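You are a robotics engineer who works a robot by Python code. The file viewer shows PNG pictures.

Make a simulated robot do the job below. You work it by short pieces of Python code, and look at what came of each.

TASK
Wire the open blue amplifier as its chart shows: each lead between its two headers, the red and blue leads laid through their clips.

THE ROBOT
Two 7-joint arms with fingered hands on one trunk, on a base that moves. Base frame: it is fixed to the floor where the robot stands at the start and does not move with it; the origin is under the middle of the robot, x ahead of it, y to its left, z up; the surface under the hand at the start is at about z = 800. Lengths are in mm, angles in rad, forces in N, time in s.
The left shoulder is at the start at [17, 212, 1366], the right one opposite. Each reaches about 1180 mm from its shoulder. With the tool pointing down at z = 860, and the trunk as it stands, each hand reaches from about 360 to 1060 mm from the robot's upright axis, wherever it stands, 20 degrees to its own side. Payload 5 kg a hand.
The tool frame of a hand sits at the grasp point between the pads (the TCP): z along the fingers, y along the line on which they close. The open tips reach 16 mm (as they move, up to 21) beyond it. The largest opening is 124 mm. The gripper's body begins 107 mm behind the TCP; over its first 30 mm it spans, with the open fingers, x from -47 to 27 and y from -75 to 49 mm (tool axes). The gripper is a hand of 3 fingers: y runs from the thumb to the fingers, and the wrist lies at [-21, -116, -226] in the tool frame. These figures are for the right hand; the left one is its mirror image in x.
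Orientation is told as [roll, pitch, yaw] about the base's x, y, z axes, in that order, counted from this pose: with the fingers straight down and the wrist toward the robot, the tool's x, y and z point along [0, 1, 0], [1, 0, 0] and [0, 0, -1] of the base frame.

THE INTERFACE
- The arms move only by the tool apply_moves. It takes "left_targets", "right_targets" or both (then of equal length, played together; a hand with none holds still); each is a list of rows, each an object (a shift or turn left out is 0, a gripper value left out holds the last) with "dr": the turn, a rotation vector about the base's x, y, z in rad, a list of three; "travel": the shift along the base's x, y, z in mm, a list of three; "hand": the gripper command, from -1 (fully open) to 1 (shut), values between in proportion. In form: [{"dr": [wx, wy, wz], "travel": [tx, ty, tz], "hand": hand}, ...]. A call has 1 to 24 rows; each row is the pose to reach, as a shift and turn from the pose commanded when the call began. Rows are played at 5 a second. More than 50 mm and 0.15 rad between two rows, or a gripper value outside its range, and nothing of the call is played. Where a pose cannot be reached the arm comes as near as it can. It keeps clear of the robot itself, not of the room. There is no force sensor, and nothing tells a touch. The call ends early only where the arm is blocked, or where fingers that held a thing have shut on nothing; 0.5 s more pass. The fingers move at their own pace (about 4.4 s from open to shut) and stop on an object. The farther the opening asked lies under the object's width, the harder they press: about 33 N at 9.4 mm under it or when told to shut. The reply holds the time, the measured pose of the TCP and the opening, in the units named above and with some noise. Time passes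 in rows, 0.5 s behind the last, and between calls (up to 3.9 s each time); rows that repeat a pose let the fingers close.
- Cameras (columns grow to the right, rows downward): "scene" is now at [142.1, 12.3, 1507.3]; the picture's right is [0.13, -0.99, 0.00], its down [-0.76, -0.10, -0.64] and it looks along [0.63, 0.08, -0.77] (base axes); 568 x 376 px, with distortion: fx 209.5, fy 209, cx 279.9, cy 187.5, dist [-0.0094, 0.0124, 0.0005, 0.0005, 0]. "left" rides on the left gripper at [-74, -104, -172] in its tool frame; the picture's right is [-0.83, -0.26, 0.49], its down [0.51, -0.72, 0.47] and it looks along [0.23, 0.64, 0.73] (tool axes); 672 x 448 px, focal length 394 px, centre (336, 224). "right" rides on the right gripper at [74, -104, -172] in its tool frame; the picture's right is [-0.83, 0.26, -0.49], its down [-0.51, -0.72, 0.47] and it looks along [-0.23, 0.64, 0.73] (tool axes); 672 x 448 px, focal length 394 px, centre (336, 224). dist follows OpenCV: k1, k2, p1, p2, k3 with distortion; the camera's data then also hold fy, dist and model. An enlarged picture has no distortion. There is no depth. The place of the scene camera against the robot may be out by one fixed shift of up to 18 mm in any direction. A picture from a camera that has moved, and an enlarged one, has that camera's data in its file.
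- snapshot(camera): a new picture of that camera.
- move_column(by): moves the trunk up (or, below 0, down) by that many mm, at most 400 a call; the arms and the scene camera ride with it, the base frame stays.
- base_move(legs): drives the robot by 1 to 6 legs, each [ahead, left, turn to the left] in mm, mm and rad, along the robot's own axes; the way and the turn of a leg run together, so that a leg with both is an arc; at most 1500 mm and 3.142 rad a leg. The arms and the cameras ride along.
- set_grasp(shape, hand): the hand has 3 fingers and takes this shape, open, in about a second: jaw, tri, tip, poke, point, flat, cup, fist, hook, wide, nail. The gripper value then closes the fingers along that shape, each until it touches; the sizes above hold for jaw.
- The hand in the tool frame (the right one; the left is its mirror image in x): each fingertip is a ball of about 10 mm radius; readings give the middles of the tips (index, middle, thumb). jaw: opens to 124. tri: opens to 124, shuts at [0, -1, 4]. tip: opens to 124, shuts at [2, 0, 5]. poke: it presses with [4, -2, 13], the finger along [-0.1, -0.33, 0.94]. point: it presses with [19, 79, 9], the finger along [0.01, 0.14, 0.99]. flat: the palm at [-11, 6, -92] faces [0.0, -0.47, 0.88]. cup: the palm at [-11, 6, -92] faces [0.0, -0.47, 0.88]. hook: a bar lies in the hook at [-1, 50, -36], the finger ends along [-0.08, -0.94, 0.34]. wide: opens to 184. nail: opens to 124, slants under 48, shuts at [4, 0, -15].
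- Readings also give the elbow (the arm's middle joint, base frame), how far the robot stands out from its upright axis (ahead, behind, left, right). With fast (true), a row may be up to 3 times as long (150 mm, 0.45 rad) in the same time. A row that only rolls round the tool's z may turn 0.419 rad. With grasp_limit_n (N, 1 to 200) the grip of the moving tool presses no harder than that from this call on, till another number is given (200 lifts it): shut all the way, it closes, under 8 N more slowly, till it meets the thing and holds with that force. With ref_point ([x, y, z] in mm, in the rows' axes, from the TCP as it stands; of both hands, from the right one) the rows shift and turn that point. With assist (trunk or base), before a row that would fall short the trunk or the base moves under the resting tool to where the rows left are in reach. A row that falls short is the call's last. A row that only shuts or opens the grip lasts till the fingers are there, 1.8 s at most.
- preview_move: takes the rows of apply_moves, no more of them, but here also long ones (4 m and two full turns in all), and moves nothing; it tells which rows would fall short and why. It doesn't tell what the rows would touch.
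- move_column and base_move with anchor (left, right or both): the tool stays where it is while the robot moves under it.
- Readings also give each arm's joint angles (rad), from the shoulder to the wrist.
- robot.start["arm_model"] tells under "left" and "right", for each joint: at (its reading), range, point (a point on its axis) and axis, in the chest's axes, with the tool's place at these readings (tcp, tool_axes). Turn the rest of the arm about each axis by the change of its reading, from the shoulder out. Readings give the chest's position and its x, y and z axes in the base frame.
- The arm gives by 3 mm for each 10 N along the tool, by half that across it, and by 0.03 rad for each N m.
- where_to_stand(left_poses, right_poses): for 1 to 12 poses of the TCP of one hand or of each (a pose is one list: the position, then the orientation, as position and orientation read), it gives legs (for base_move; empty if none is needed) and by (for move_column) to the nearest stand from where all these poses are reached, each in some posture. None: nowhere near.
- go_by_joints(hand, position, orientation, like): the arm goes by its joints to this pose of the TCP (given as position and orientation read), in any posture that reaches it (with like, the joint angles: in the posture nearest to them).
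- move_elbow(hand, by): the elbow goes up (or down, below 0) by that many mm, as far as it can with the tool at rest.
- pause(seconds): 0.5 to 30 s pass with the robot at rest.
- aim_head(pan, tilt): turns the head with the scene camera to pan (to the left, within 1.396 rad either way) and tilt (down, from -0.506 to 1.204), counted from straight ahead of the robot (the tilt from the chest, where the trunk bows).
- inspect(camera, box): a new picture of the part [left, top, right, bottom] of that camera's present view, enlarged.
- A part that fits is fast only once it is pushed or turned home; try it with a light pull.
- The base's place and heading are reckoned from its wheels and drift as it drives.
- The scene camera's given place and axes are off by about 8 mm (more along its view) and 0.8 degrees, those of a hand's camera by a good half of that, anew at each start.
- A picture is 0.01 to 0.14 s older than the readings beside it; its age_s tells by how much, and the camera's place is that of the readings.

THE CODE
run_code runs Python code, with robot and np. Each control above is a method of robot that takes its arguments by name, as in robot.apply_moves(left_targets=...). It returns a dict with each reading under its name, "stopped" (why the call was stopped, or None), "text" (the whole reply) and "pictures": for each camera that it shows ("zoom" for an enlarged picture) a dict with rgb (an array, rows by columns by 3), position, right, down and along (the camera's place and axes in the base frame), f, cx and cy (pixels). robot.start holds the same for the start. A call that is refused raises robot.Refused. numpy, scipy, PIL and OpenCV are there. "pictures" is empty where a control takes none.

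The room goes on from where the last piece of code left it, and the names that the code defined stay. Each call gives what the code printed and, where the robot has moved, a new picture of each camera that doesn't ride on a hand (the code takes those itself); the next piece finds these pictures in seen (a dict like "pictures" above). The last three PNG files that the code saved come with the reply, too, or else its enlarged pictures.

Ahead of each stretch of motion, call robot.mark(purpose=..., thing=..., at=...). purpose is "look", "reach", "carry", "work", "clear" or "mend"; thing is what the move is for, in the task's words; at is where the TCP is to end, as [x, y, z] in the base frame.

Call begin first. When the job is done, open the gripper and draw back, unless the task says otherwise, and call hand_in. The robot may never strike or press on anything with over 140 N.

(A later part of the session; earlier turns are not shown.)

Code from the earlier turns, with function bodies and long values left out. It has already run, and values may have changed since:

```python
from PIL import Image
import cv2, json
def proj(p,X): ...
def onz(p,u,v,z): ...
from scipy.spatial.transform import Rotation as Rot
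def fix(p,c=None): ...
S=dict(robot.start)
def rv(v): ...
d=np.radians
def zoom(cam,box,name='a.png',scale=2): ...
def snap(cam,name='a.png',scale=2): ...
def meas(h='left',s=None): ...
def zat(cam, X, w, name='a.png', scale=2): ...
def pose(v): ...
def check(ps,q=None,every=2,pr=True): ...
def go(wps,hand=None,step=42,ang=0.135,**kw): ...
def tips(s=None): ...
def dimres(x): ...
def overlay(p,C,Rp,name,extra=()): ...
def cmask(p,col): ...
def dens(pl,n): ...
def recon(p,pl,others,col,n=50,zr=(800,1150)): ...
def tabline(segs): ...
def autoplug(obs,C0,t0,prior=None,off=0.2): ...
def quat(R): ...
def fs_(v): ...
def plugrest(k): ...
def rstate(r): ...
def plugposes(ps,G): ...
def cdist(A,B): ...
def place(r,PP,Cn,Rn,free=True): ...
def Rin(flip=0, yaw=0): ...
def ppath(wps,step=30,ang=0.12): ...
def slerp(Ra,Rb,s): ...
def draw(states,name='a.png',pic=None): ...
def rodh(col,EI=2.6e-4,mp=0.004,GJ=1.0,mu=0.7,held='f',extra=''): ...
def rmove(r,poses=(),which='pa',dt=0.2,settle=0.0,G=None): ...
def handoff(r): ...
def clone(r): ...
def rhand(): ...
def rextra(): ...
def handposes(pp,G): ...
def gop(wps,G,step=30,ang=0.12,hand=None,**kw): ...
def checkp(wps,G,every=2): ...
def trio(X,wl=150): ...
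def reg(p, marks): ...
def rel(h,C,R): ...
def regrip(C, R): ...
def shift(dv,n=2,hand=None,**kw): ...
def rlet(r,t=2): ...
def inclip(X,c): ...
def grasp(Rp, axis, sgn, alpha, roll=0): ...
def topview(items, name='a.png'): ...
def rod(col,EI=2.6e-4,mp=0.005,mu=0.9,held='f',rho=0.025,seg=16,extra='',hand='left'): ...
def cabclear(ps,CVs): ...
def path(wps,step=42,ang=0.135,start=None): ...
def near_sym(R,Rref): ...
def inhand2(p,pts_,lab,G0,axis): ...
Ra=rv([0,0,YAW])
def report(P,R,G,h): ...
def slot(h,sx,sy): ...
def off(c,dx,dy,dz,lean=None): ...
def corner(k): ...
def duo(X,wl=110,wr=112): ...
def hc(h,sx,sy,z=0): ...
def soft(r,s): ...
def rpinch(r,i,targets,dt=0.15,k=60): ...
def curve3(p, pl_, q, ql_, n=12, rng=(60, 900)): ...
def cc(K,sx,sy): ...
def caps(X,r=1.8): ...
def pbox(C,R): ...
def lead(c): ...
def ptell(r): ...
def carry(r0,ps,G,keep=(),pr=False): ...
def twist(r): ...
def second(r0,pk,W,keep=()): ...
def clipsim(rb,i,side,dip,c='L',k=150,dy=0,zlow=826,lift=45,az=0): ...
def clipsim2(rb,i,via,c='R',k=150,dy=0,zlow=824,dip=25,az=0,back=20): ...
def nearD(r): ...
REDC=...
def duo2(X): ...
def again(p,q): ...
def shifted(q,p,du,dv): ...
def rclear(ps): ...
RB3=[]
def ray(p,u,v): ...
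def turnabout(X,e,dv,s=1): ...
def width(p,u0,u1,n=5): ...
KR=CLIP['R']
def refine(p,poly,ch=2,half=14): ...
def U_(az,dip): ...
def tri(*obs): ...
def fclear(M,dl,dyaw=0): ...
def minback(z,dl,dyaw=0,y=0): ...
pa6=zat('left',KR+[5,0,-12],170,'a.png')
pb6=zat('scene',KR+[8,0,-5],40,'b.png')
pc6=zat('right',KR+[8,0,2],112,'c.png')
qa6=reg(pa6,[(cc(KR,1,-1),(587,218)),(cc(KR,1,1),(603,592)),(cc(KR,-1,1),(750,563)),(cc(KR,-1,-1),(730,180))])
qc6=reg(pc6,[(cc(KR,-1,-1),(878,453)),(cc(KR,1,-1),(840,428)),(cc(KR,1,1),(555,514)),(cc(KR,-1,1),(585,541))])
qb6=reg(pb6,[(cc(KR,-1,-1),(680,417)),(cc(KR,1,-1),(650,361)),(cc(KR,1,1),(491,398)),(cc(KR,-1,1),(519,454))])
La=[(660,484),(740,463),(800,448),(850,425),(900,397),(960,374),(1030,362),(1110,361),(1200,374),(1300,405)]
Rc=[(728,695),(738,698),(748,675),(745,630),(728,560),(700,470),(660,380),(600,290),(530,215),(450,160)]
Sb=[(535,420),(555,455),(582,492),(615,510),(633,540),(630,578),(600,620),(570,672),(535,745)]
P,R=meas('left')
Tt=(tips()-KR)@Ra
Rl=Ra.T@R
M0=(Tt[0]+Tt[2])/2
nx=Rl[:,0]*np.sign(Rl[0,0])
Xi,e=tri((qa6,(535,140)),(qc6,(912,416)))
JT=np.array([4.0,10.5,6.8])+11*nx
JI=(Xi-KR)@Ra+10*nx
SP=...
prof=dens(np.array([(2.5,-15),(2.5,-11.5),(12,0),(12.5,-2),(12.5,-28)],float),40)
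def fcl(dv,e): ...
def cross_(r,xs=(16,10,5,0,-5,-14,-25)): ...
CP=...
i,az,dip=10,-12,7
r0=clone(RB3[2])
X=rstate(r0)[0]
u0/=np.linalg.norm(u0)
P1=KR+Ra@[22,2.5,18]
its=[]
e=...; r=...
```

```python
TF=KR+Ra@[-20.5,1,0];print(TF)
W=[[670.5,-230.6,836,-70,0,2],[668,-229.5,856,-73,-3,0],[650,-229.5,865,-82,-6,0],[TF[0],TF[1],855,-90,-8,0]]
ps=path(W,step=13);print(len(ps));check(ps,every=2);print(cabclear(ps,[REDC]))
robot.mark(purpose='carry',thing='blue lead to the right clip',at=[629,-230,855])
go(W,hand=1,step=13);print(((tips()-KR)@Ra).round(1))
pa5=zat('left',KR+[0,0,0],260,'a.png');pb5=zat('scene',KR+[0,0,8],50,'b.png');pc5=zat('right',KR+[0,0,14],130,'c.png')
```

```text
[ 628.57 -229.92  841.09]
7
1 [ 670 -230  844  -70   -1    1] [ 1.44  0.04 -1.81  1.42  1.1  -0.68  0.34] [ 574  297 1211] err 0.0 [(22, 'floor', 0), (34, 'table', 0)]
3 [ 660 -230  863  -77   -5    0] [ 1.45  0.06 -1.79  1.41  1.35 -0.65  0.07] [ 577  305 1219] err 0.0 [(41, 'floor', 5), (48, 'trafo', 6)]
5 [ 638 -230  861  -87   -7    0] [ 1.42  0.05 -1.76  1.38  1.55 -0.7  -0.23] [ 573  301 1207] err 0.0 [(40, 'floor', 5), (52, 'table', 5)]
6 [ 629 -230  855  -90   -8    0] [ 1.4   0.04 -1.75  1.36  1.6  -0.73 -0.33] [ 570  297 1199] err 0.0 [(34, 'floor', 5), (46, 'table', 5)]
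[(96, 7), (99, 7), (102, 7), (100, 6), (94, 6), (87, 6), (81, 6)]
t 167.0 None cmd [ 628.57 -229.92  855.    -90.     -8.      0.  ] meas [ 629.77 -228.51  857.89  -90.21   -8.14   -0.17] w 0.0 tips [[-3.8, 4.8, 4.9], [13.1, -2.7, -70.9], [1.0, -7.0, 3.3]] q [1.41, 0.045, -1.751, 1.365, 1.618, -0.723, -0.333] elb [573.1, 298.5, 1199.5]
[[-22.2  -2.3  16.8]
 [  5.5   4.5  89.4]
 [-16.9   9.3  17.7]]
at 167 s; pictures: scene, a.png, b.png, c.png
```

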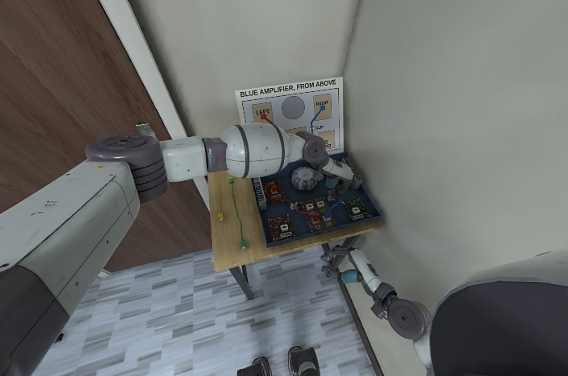

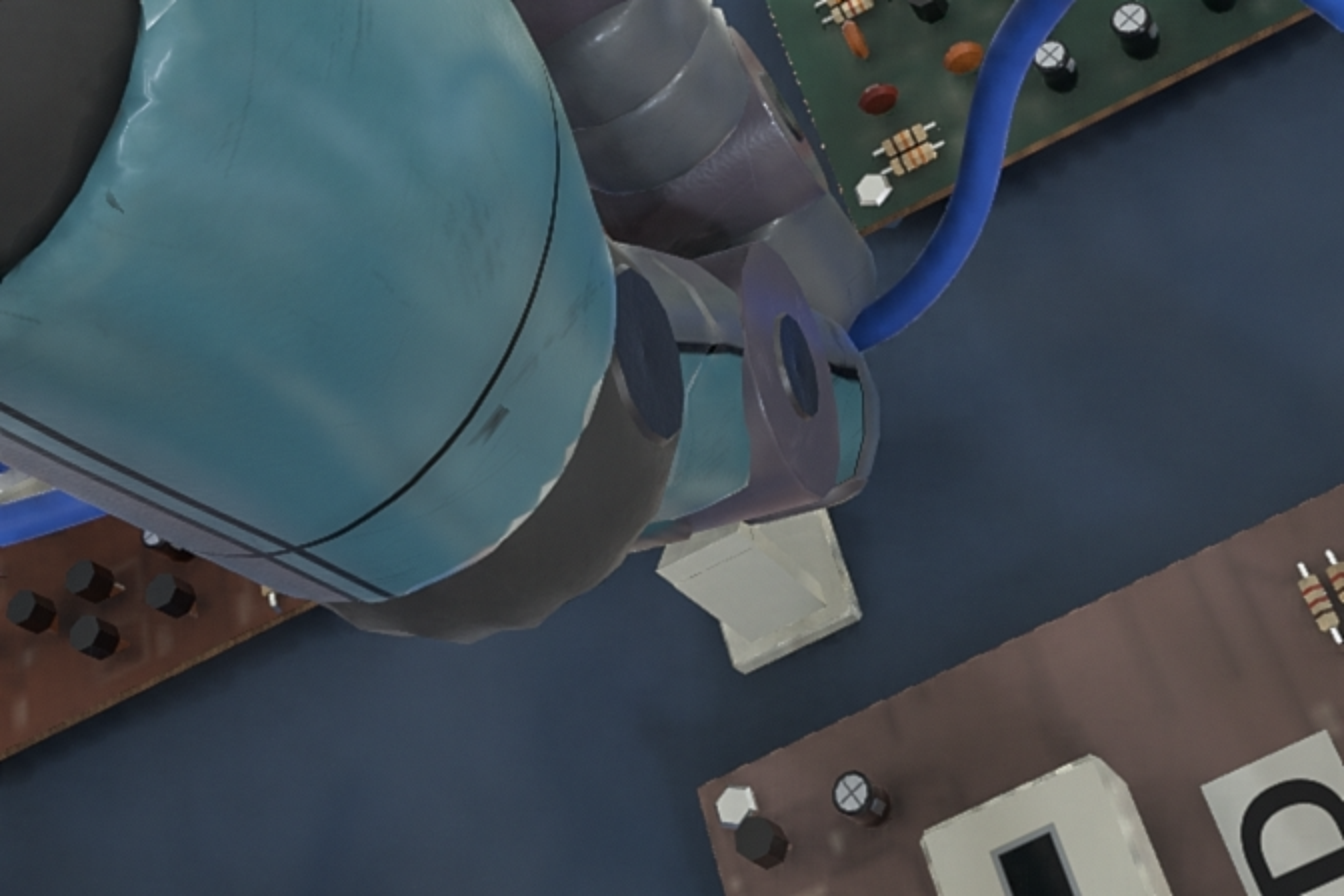

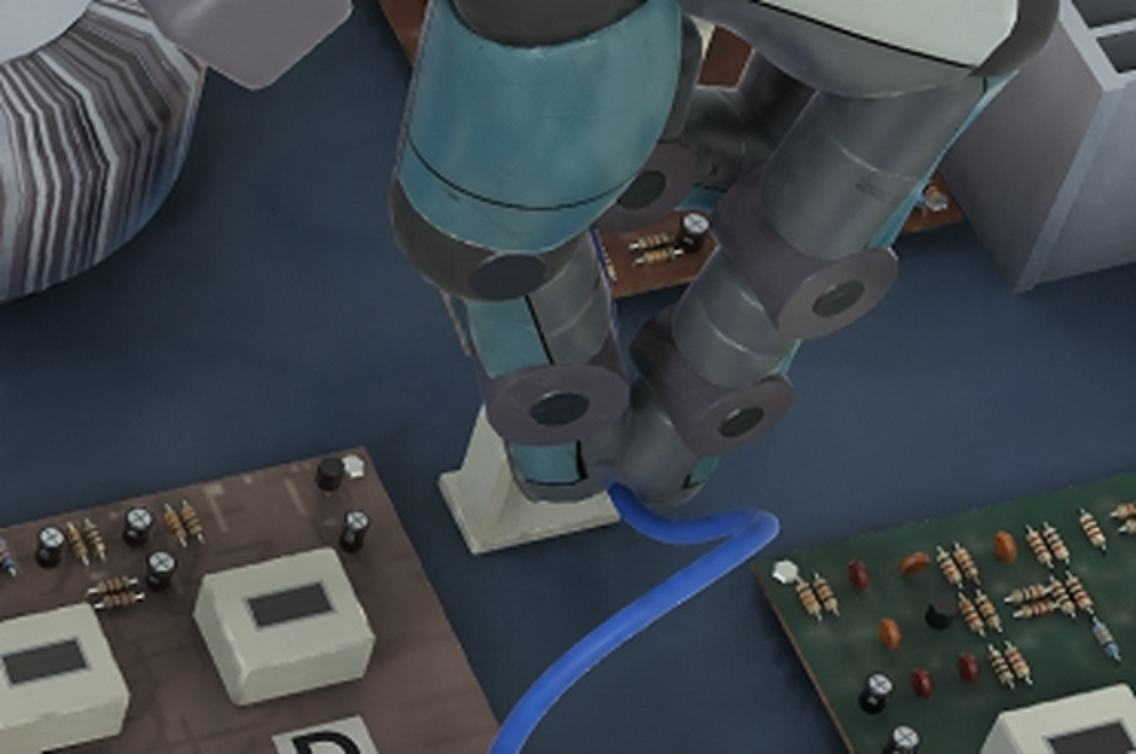

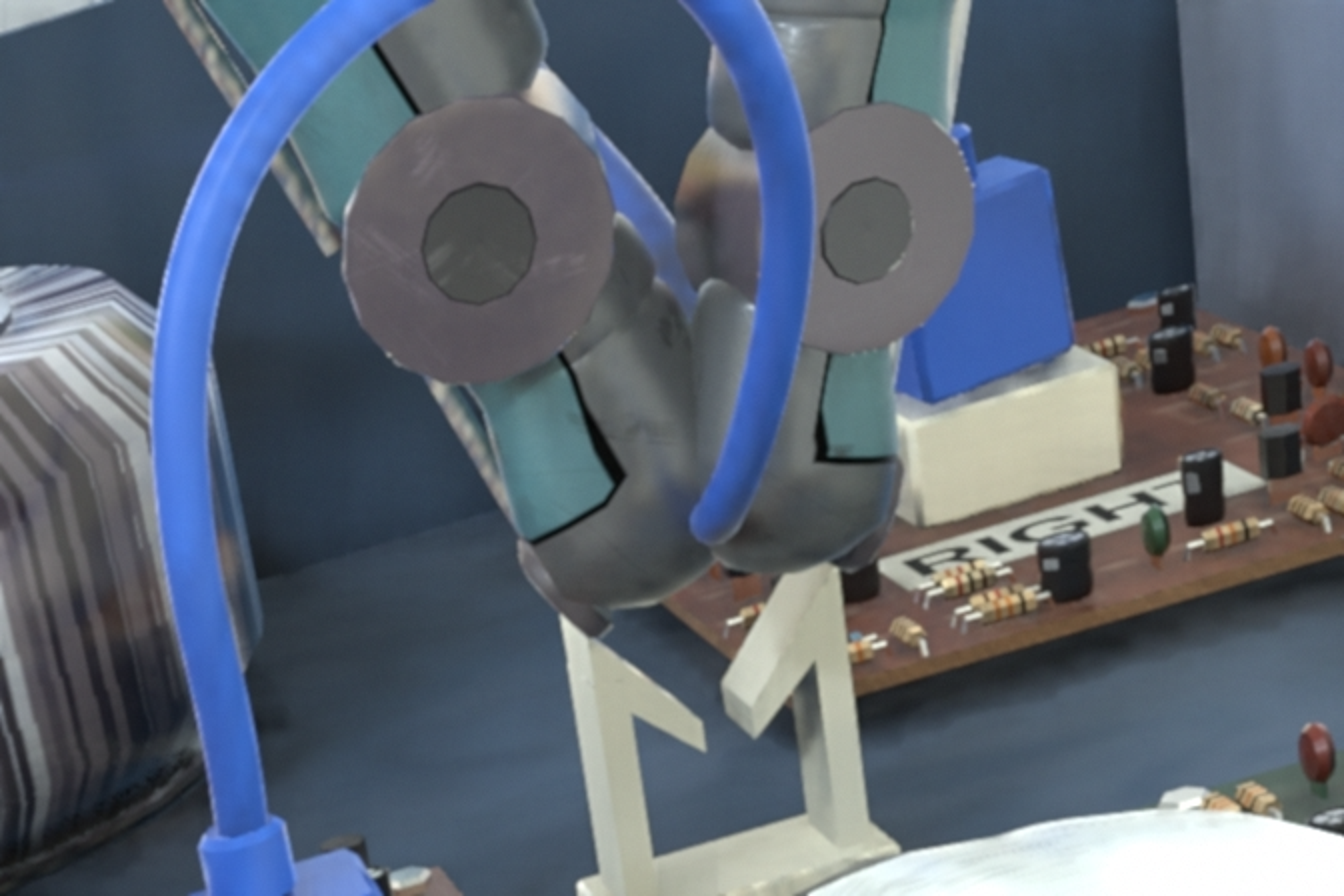

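```python
pb7=zat('scene',KR+[25,0,18],40,'b.png');pa7=snap('left','a.png');pc7=zat('right',KR+[30,0,40],200,'c.png')
qc5=reg(pc5,[(cc(KR,-1,-1),(839,566)),(cc(KR,1,1),(558,617)),(cc(KR,-1,1),(585,641))])
qa5=reg(pa5,[(cc(KR,1,1),(656,571)),(cc(KR,-1,1),(742,527))])
Tt2=(tips()-KR)@Ra;print(Tt2)
MOD=[]
for az,dip in((-32,-2),(-24,-2),(-32,8),(-40,8)):
    r=clone(r0);rpinch(r,10,[(KR+Ra@[18+(-19.5-18)*s,3,18],U_(-12+(az+12)*s,7+(dip-7)*s)) for s in(.25,.5,.75,1,1)]+[(KR+Ra@[-19.5,3,12.5],U_(az,dip))]*4,k=150)
    X=rstate(r)[0];MOD.append((r,az,dip));print(az,dip,cross_(r,(-5,0,5,20,40)));print((proj(qc5,X[7:18]).T*2).round().astype(int).tolist())
```

```text
right reg [-0.42 -0.2   0.36  0.08 -0.67 -0.23] res [-1.46  0.26  0.95 -0.02  0.41 -0.3 ]
left reg [-2.04  0.43 -0.03 -0.31 -1.52  0.5 ] res [ 0.68 -1.05 -1.36  1.19]
[[-22.24  -2.33  16.81]
 [  5.45   4.47  89.43]
 [-16.88   9.3   17.68]]
-32 -2 [[-5.0, 1.5, 9.7], [0.1, 1.6, 9.7], [5.2, 2.4, 9.7], [19.8, 5.1, 10.8], [39.9, 9.9, 17.1]]
[[824, 301], [787, 415], [737, 493], [706, 518], [678, 501], [612, 477], [541, 427], [463, 360], [377, 282], [313, 179], [285, 54]]
-24 -2 [[-4.8, 2.8, 10.4], [-0.2, 3.2, 10.5], [4.8, 4.4, 10.7], [20.1, 7.8, 12.7], [39.9, 12.6, 19.8]]
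[[860, 320], [817, 427], [755, 498], [706, 517], [662, 498], [586, 468], [512, 415], [434, 343], [352, 257], [293, 149], [273, 21]]
-32 8 [[-4.9, 1.7, 13.9], [0.0, 1.8, 15.1], [4.9, 2.6, 16.6], [20.2, 5.1, 22.5], [40.1, 9.3, 34.2]]
[[880, 436], [820, 516], [750, 547], [705, 518], [669, 453], [599, 381], [530, 297], [457, 201], [380, 93], [329, -31], [320, -163]]
-40 8 [[-5.0, 0.3, 13.9], [-0.1, 0.4, 15.1], [5.2, 0.9, 16.7], [20.1, 2.6, 22.6], [40.0, 6.5, 34.6]]
[[858, 440], [799, 520], [735, 549], [704, 518], [684, 449], [622, 374], [556, 287], [484, 189], [406, 81], [351, -42], [337, -175]]
at 167 s; pictures: b.png, a.png, c.png
```

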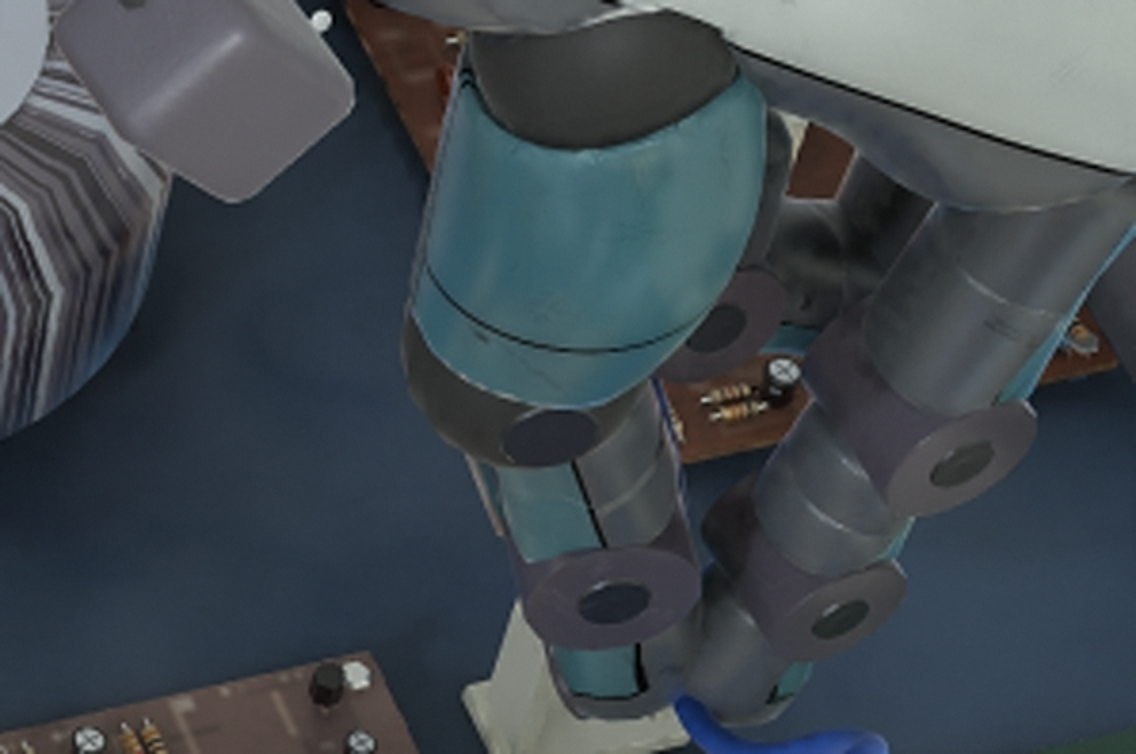

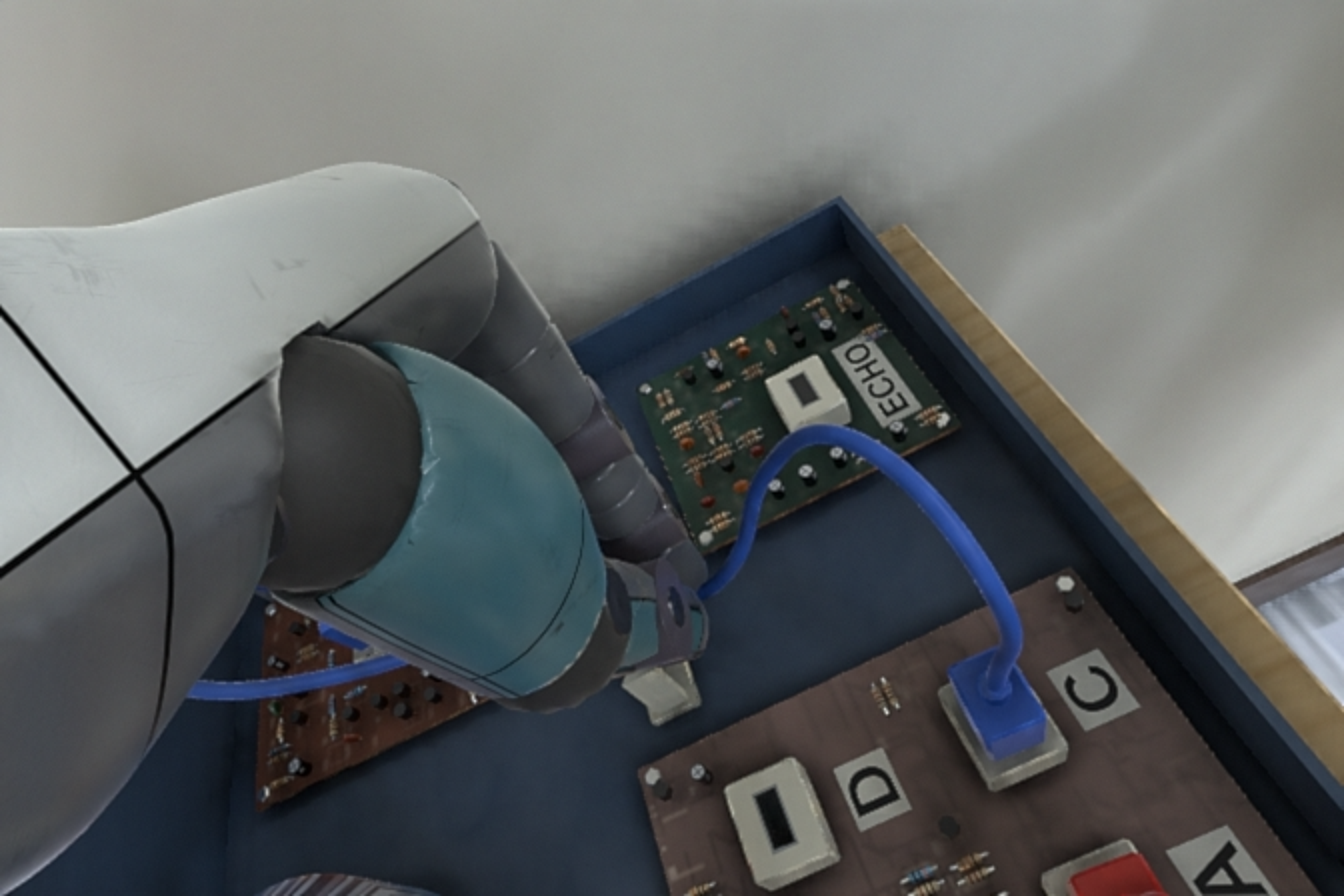

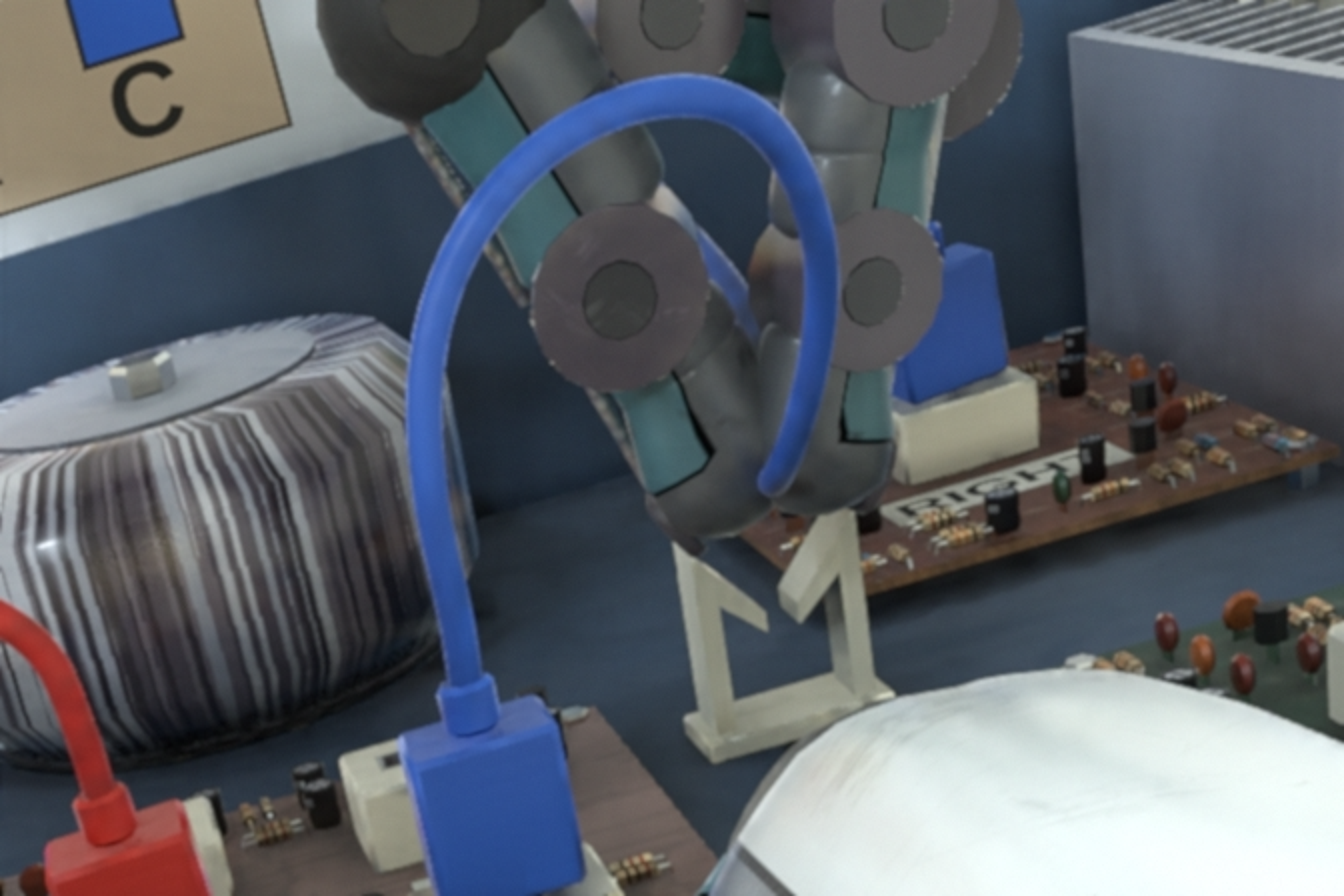

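```python
qb5=reg(pb5,[(slot('hD',1,1),(244,599)),(slot('hD',1,-1),(322,580)),(slot('hD',-1,-1),(336,613)),(slot('hD',-1,1),(257,632))])
Xh,e=tri((qb5,(558,409)),(qc5,(480,243)),(qa5,(797,366)));print((Xh-KR)@Ra,e)
Xh2,e=tri((qb5,(740,421)),(qc5,(867,230)));print((Xh2-KR)@Ra,e)
qb7=reg(pb7,[(Xh,(614,602)),(Xh2,(840,619))])
Rc=[(720,380),(695,305),(660,240),(620,183),(560,100),(520,40)]
Y=curve3(qb7,[(648,385),(657,425),(668,470),(675,510)],qc5,Rc,5);print(np.c_[(Y[:,:3]-KR)@Ra,Y[:,3]].round(1))
Y=curve3(fix(pa7),[(400,662),(330,678),(260,688),(195,690)],qc5,Rc+[(480,-40),(450,-140)],5);print(np.c_[(Y[:,:3]-KR)@Ra,Y[:,3]].round(1))
Y=curve3(qa5,[(862,335),(910,298),(950,250),(975,190),(990,110),(1020,30)],qc5,[(706,520),(720,520),(745,460),(770,380),(787,260),(783,140),(750,40)],10);print(np.c_[(Y[:,:3]-KR)@Ra,Y[:,3]].round(1))
for u in[(695,305),(660,240),(620,183),(560,100)]:
    o,dd=ray(qc5,u[0]/2,u[1]/2);o=(o-KR)@Ra;dd=dd@Ra;print(u,[(o+dd*(x-o[0])/dd[0]).round(1).tolist() for x in(0,15,30,45,60)])
```

```text
scene reg [ 0.17 -0.13 -0.03  0.33  0.51 -0.09] res [-0.55  0.15  0.1   0.55  0.43 -0.22  0.11 -0.54]
[-25.84  20.38  40.68] [0.32, 0.35, 0.08]
[-31.67 -10.43  33.95] [0.22, 0.22]
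scene reg [ 0.21 -0.2  -0.07  0.55  0.66 -0.24] res [-0.23  0.22  0.31 -0.3 ]
[[15.1 -5.6 26.8  0.9]
 [ 4.7 -0.3 34.7  0.1]
 [ 8.7 -6.3 20.7  0.2]
 [ 4.3 -5.6 19.5  0.2]
 [ 0.  -4.8 18.2  0.8]]
[[ 62.1 -18.1  13.7   0.3]
 [ 70.9 -14.2  25.1   0.1]
 [ 72.2  -5.8  43.2   0.1]
 [ 79.8  -4.8  52.3   0.3]
 [ 91.2  -8.2  57.   18.2]]
[[-27.4   5.1  13.5   3.3]
 [-31.5   4.8  14.4   0.2]
 [-35.6   4.5  16.3   0.9]
 [-39.5   4.4  19.3   0.9]
 [-42.9   3.9  23.    0.3]
 [-45.8   3.   26.9   0.5]
 [-48.4   2.2  31.4   0.4]
 [-50.9   1.7  35.9   0.4]
 [-53.6   1.8  40.8   0.3]
 [-56.6   2.3  45.5   0.5]]
(695, 305) [[0.0, -3.5, 25.3], [15.0, -7.2, 22.0], [30.0, -10.9, 18.7], [45.0, -14.6, 15.4], [60.0, -18.3, 12.1]]
(660, 240) [[0.0, -1.1, 31.6], [15.0, -4.8, 28.6], [30.0, -8.4, 25.5], [45.0, -12.0, 22.5], [60.0, -15.6, 19.4]]
(620, 183) [[0.0, 1.7, 37.3], [15.0, -1.8, 34.5], [30.0, -5.3, 31.6], [45.0, -8.8, 28.8], [60.0, -12.3, 26.0]]
(560, 100) [[0.0, 5.9, 45.5], [15.0, 2.6, 43.0], [30.0, -0.8, 40.5], [45.0, -4.1, 37.9], [60.0, -7.4, 35.4]]
at 167 s; pictures: none, as the robot has not moved
```

```python
Rl0=Rl.copy()
def fclp(v):
    P_,R_=pose(v);T_=(P_+np.array(S['left_fingertips'])@R_.T-KR)@Ra;M_=(T_[0]+T_[2])/2
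    return M_.round(1),fcl(M_-M0,Rot.from_matrix(Ra.T@R_@Rl0.T).as_rotvec(degrees=True)).round(1)
for yw,ln,ro in((-70,-8,0),(-70,-8,-8),(-70,-8,8),(-66,-8,0),(-70,-4,0)):
    print(yw,ln,ro,[fclp([x,-229.5,823,yw,ln,ro]) for x in(626,628,630)])
robot.mark(purpose='work',thing='blue lead into the right clip',at=[627,-230,822])
go([[626.5,-230,843,-68,-7,0]],hand=1,step=8);print(((tips()-KR)@Ra).round(1))
pa7=snap('left','a.png');pb5=zat('scene',KR+[15,0,8],50,'b.png');pc5=zat('right',KR+[0,0,14],130,'c.png')
```

```text
-70 -8 0 [(array([-23.7,   2.4, -17.6]), array([4.7, 1.9, 6.5, 4.6])), (array([-21.7,   2.4, -17.6]), array([2.8, 1.9, 4.6, 2.7])), (array([-19.7,   2.3, -17.6]), array([0.9, 1.9, 2.6, 0.8]))]
-70 -8 -8 [(array([-23.8,   2.5, -17.8]), array([5.8, 1.5, 7.6, 4.6])), (array([-21.8,   2.4, -17.8]), array([3.8, 1.5, 5.6, 2.7])), (array([-19.8,   2.3, -17.8]), array([1.8, 1.5, 3.7, 0.8]))]
-70 -8 8 [(array([-23.7,   2.4, -17.5]), array([4.4, 1.2, 6. , 4.6])), (array([-21.7,   2.3, -17.5]), array([2.5, 1.2, 4.1, 2.7])), (array([-19.7,   2.3, -17.5]), array([0.7, 1.2, 2.2, 0.8]))]
-66 -8 0 [(array([-23.8,   2.4, -17.6]), array([3.7, 1.9, 7.2, 3.2])), (array([-21.8,   2.3, -17.6]), array([1.8, 1.9, 5.2, 1.4])), (array([-19.8,   2.3, -17.6]), array([-0.1,  1.9,  3.3, -0.4]))]
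-70 -4 0 [(array([-23.8,   2.4, -17.7]), array([6.1, 1.7, 7.9, 5.9])), (array([-21.8,   2.4, -17.7]), array([4.2, 1.7, 6. , 4. ])), (array([-19.8,   2.3, -17.7]), array([2.2, 1.7, 4. , 2.1]))]
t 168.1 None cmd [ 626.5 -230.   843.   -68.    -7.     0. ] meas [ 628.56 -229.8   846.06  -68.1    -7.22   -0.23] w 0.0 tips [[-3.8, 4.8, 4.9], [13.1, -2.7, -70.9], [1.0, -7.0, 3.3]] q [1.442, 0.077, -1.843, 1.515, 1.086, -0.627, 0.489] elb [572.9, 311.7, 1210.6]
[[-21.5  -4.4   4.9]
 [  0.5  12.   78. ]
 [-20.9   8.4   5.9]]
at 168 s; pictures: scene, a.png, b.png, c.png
```

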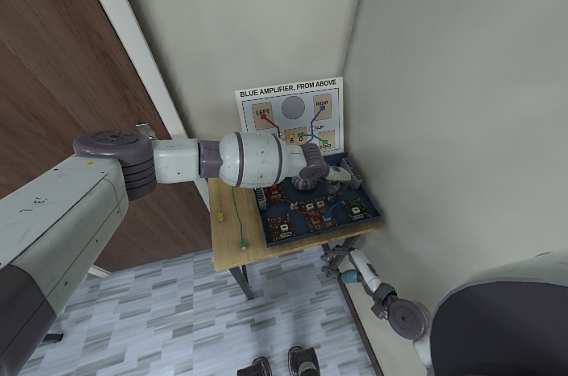

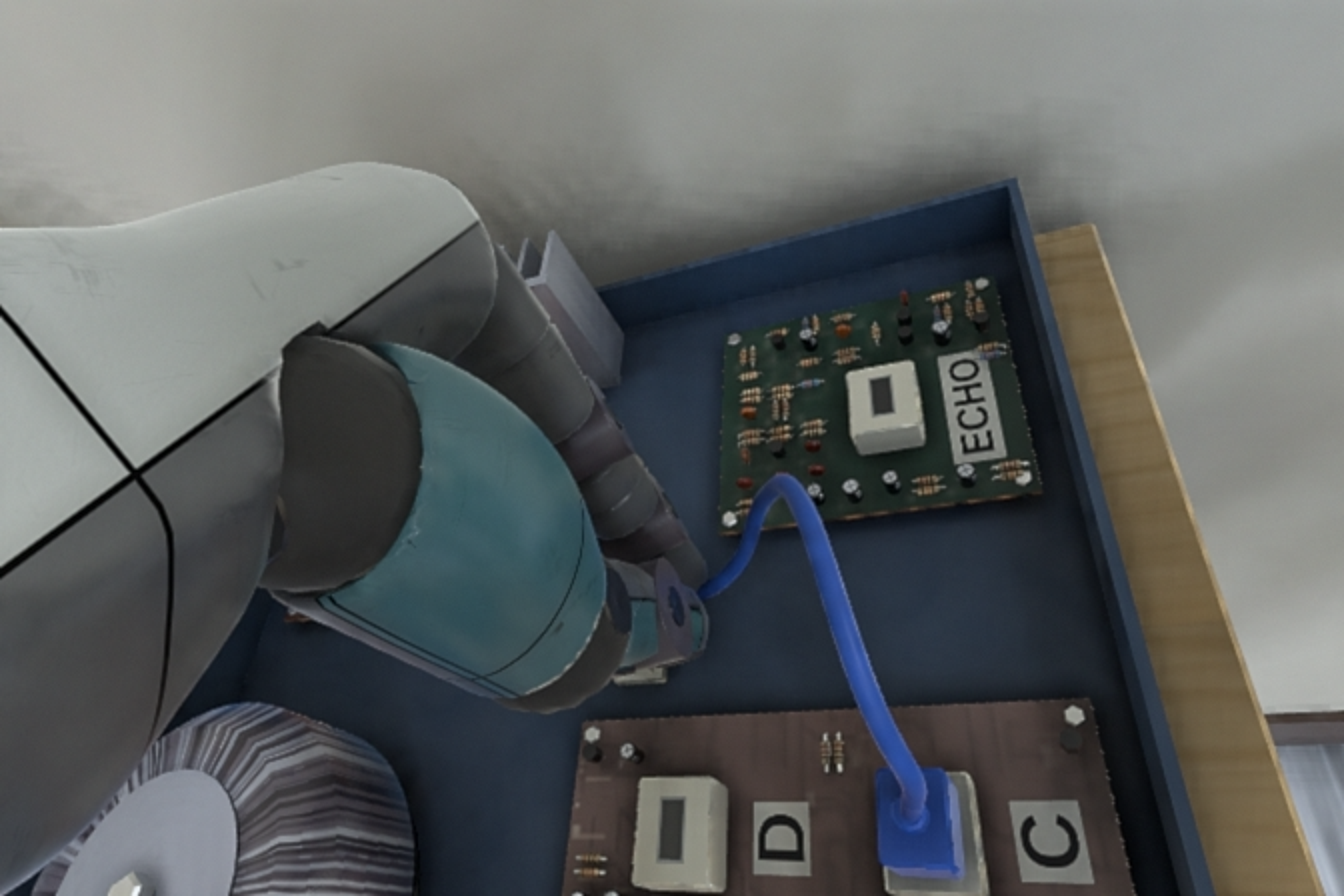

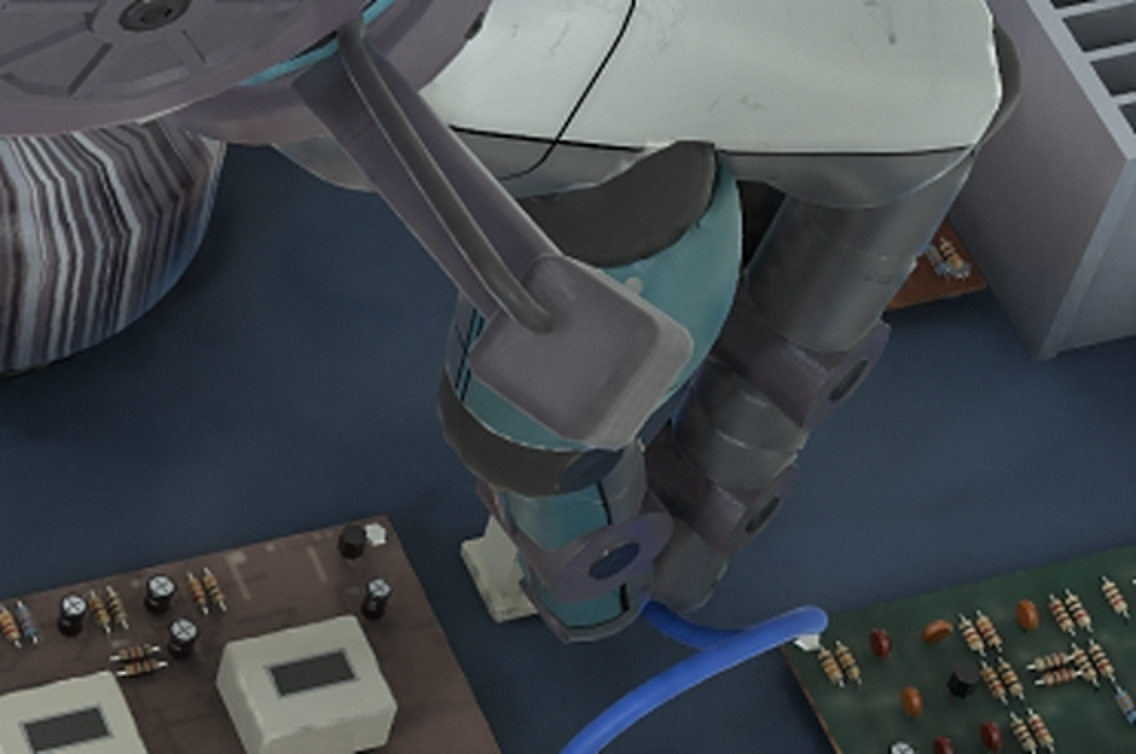

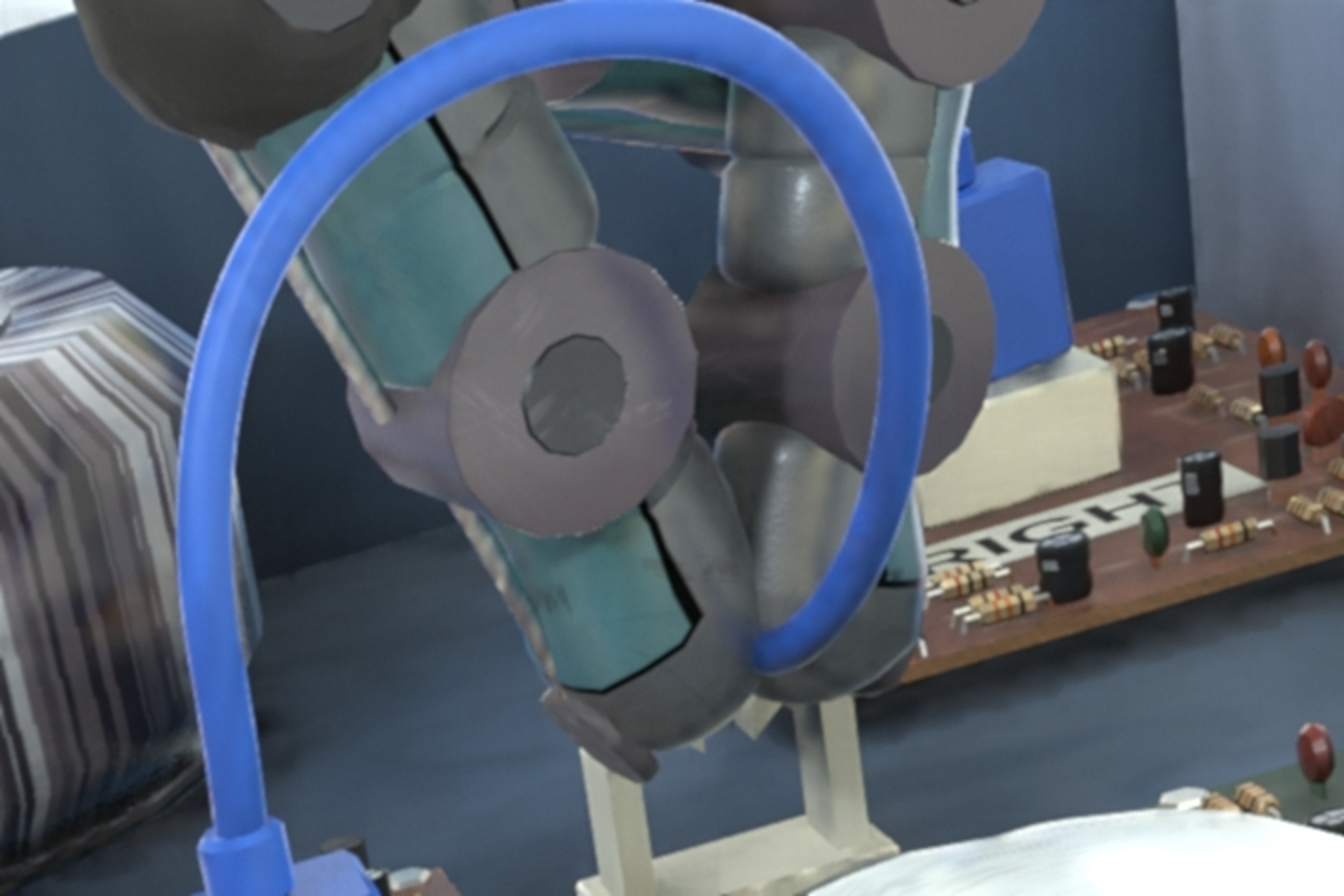

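```python
qb5=reg(pb5,[(slot('hD',1,1),(266,667)),(slot('hD',1,-1),(344,648)),(slot('hD',-1,-1),(358,681)),(slot('hD',-1,1),(279,700))])
for z in(836,841,846,851): print((onz(qb5,677/2,415/2,z)-KR)@Ra)
pb7=zat('scene',onz(qb5,677/2,440/2,845),24,'b.png');pa7=zoom('left',[100,270,340,430],'a.png');pc7=zat('right',KR+[60,0,50],200,'c.png')
im=np.asarray(pb7['rgb']).astype(float);Image.fromarray(cv2.resize((255*(im[90:290,180:400]/255)**.6).astype(np.uint8),None,fx=5,fy=5,interpolation=cv2.INTER_CUBIC)).save('b.png')
```

```text
scene reg [ 0.17 -0.1  -0.03  0.26  0.52 -0.08] res [-0.55  0.15  0.1   0.55  0.43 -0.22  0.11 -0.53]
[ 10.12 -23.27  -5.09]
[  7.   -20.69  -0.09]
[  3.87 -18.11   4.91]
[  0.74 -15.53   9.91]
at 168 s; pictures: a.png, c.png, b.png
```

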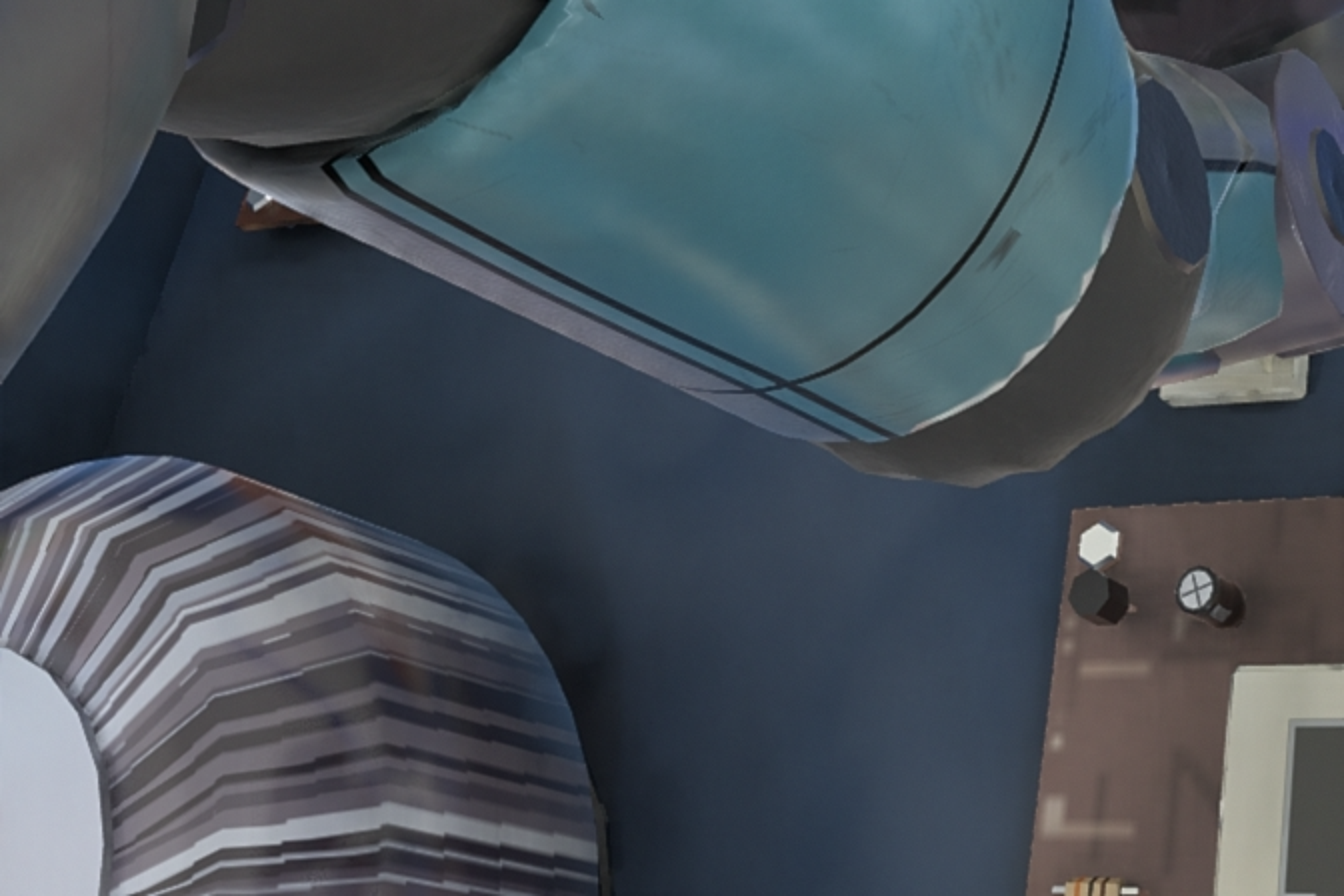

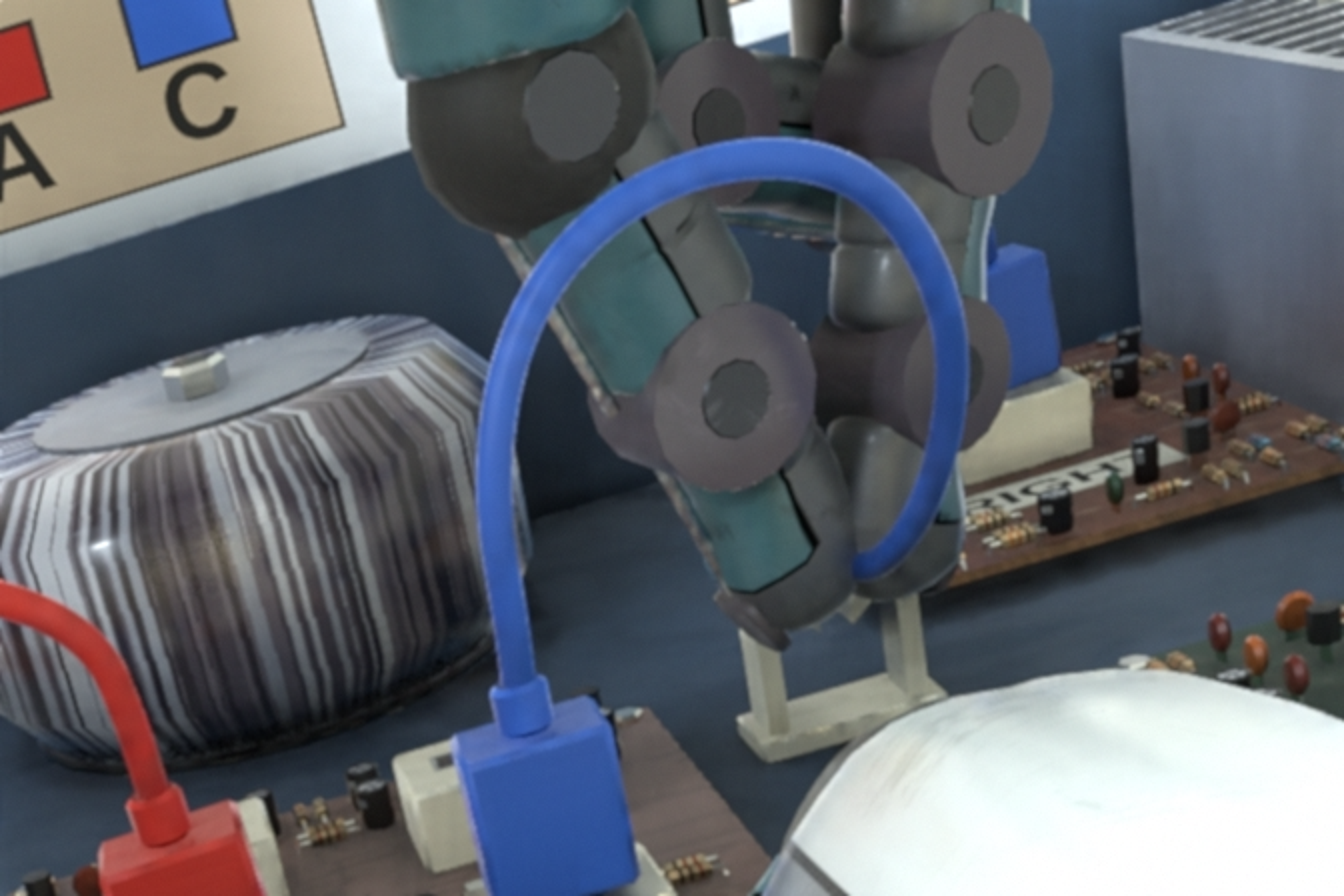

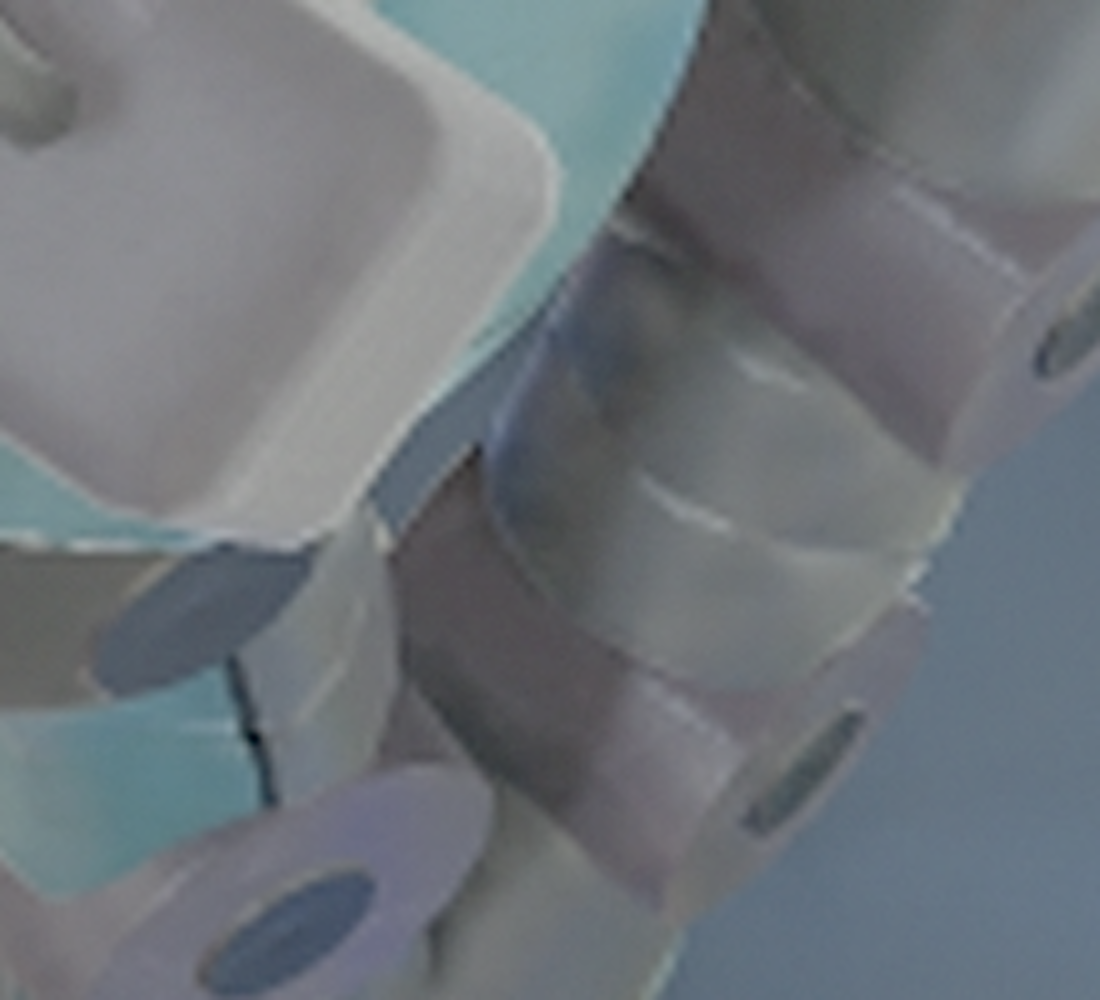

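```python
def cross_(r,xs=(16,10,5,0,-5,-14,-25)):
    X=rstate(r)[0];L=(dens(X[6:18],400)-KR)@Ra
    return [L[np.abs(L[:,0]-x).argmin()].round(1).tolist() for x in xs]
MOD=[]
for k,az,dip in((150,-60,0),(400,-32,0),(400,-42,0),(400,-32,-6)):
    r=clone(r0);rpinch(r,10,[(KR+Ra@[18+(-19.5-18)*s,3,18],U_(-12+(az+12)*s,7+(dip-7)*s)) for s in(.25,.5,.75,1,1)]+[(KR+Ra@[-19.5,3,12.5],U_(az,dip))]*6,k=k)
    X=rstate(r)[0];print(k,az,dip,cross_(r,(-40,-30,-5,0,5,23,62)));print((proj(qc5,X[7:18]).T*2).round().astype(int).tolist())
    rpinch(r,10,[(KR+Ra@[-21.2,1.5,z],U_(az+22,dip+1)) for z in(8,4,1,1,1,1,1)],k=k);X=rstate(r)[0];print('   now',cross_(r,(-40,-30,-5,0,5,23,62)));print((proj(qc5,X[7:18]).T*2).round().astype(int).tolist());MOD.append((r,k,az+22,dip+1))
```

```text
150 -60 0 [[-39.9, 29.7, 54.0], [-29.9, 18.0, 28.0], [-5.1, -8.6, 4.9], [0.1, -10.2, 2.9], [5.0, -10.9, 1.5], [22.9, -9.7, -1.1], [62.0, 4.3, 2.9]]
[[416, 198], [500, 344], [596, 462], [712, 515], [787, 520], [791, 533], [740, 529], [661, 512], [571, 492], [481, 440], [407, 352]]
   now [[-40.1, 2.8, 5.8], [-30.1, 2.5, 2.0], [-5.0, -1.0, -0.6], [0.2, -0.7, -0.4], [4.9, -0.1, 0.1], [22.8, 2.8, 4.0], [62.0, 15.5, 28.7]]
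[[872, 483], [824, 585], [771, 644], [745, 646], [724, 608], [660, 565], [590, 501], [510, 422], [420, 335], [349, 226], [311, 96]]
400 -32 0 [[-40.0, 7.8, 16.8], [-30.0, 7.1, 13.3], [-5.0, -2.6, 12.4], [0.1, -2.9, 13.0], [5.2, -3.1, 13.9], [23.0, -2.5, 19.2], [61.9, 8.6, 44.5]]
[[772, 381], [729, 483], [692, 535], [703, 520], [720, 461], [678, 399], [619, 323], [543, 238], [454, 147], [383, 38], [350, -90]]
   now [[-40.0, 1.4, 2.7], [-29.9, 1.7, 0.8], [-4.9, 0.8, 1.7], [0.1, 1.3, 2.7], [5.1, 2.5, 3.9], [23.1, 6.1, 10.3], [61.9, 16.1, 41.6]]
[[914, 542], [858, 629], [790, 667], [743, 645], [701, 590], [627, 527], [553, 451], [474, 360], [391, 255], [330, 131], [307, -6]]
400 -42 0 [[-40.1, 12.8, 22.6], [-30.1, 9.9, 15.2], [-5.0, -5.3, 11.0], [0.0, -6.4, 10.9], [4.8, -7.1, 10.9], [22.8, -6.6, 12.9], [61.9, 7.0, 27.3]]
[[641, 295], [638, 431], [650, 519], [707, 521], [752, 471], [730, 434], [672, 383], [591, 327], [494, 272], [409, 192], [353, 83]]
   now [[-39.8, 3.7, 2.7], [-30.2, 3.1, 0.9], [-5.2, -1.5, 1.7], [-0.1, -1.3, 2.7], [4.9, -0.8, 4.0], [23.1, 1.6, 10.6], [62.1, 12.3, 42.9]]
[[879, 554], [823, 639], [766, 673], [742, 646], [726, 584], [665, 514], [598, 433], [520, 340], [433, 236], [366, 115], [335, -22]]
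400 -32 -6 [[-40.1, 8.5, 21.4], [-30.0, 7.4, 15.2], [-4.8, -2.7, 10.0], [-0.1, -2.9, 9.8], [5.1, -3.1, 9.6], [23.1, -2.2, 11.4], [61.8, 10.6, 27.5]]
[[721, 295], [700, 421], [683, 505], [705, 520], [725, 487], [686, 458], [625, 408], [546, 348], [452, 282], [374, 192], [328, 75]]
   now [[-40.1, 1.3, 5.0], [-29.9, 1.7, 1.6], [-4.9, 0.8, -0.2], [0.2, 1.4, 0.2], [4.8, 2.4, 0.8], [23.0, 6.2, 5.2], [62.0, 17.7, 32.0]]
[[900, 491], [850, 591], [787, 646], [743, 646], [704, 609], [630, 564], [556, 500], [477, 419], [391, 324], [326, 208], [297, 74]]
at 168 s; pictures: none, as the robot has not moved
```

```python
shift([0,0.4,-23.5],n=6,hand=1);print(((tips()-KR)@Ra).round(1))
pa7=snap('left','a.png');pb5=zat('scene',KR+[15,0,8],50,'b.png');pc5=zat('right',KR+[0,0,4],130,'c.png')
```

```text
t 169.5 None cmd [ 626.5 -229.6  819.5  -68.    -7.     0. ] meas [ 626.07 -231.79  823.86  -68.2    -7.05   -0.17] w 0.0 tips [[-3.8, 4.8, 4.9], [13.1, -2.7, -70.9], [1.0, -7.0, 3.3]] q [1.41, 0.07, -1.85, 1.482, 1.073, -0.607, 0.468] elb [570.5, 308.7, 1196.7]
[[-24.1  -6.3 -17.3]
 [ -2.2   9.9  55.9]
 [-23.5   6.5 -16.3]]
at 170 s; pictures: scene, a.png, b.png, c.png
```

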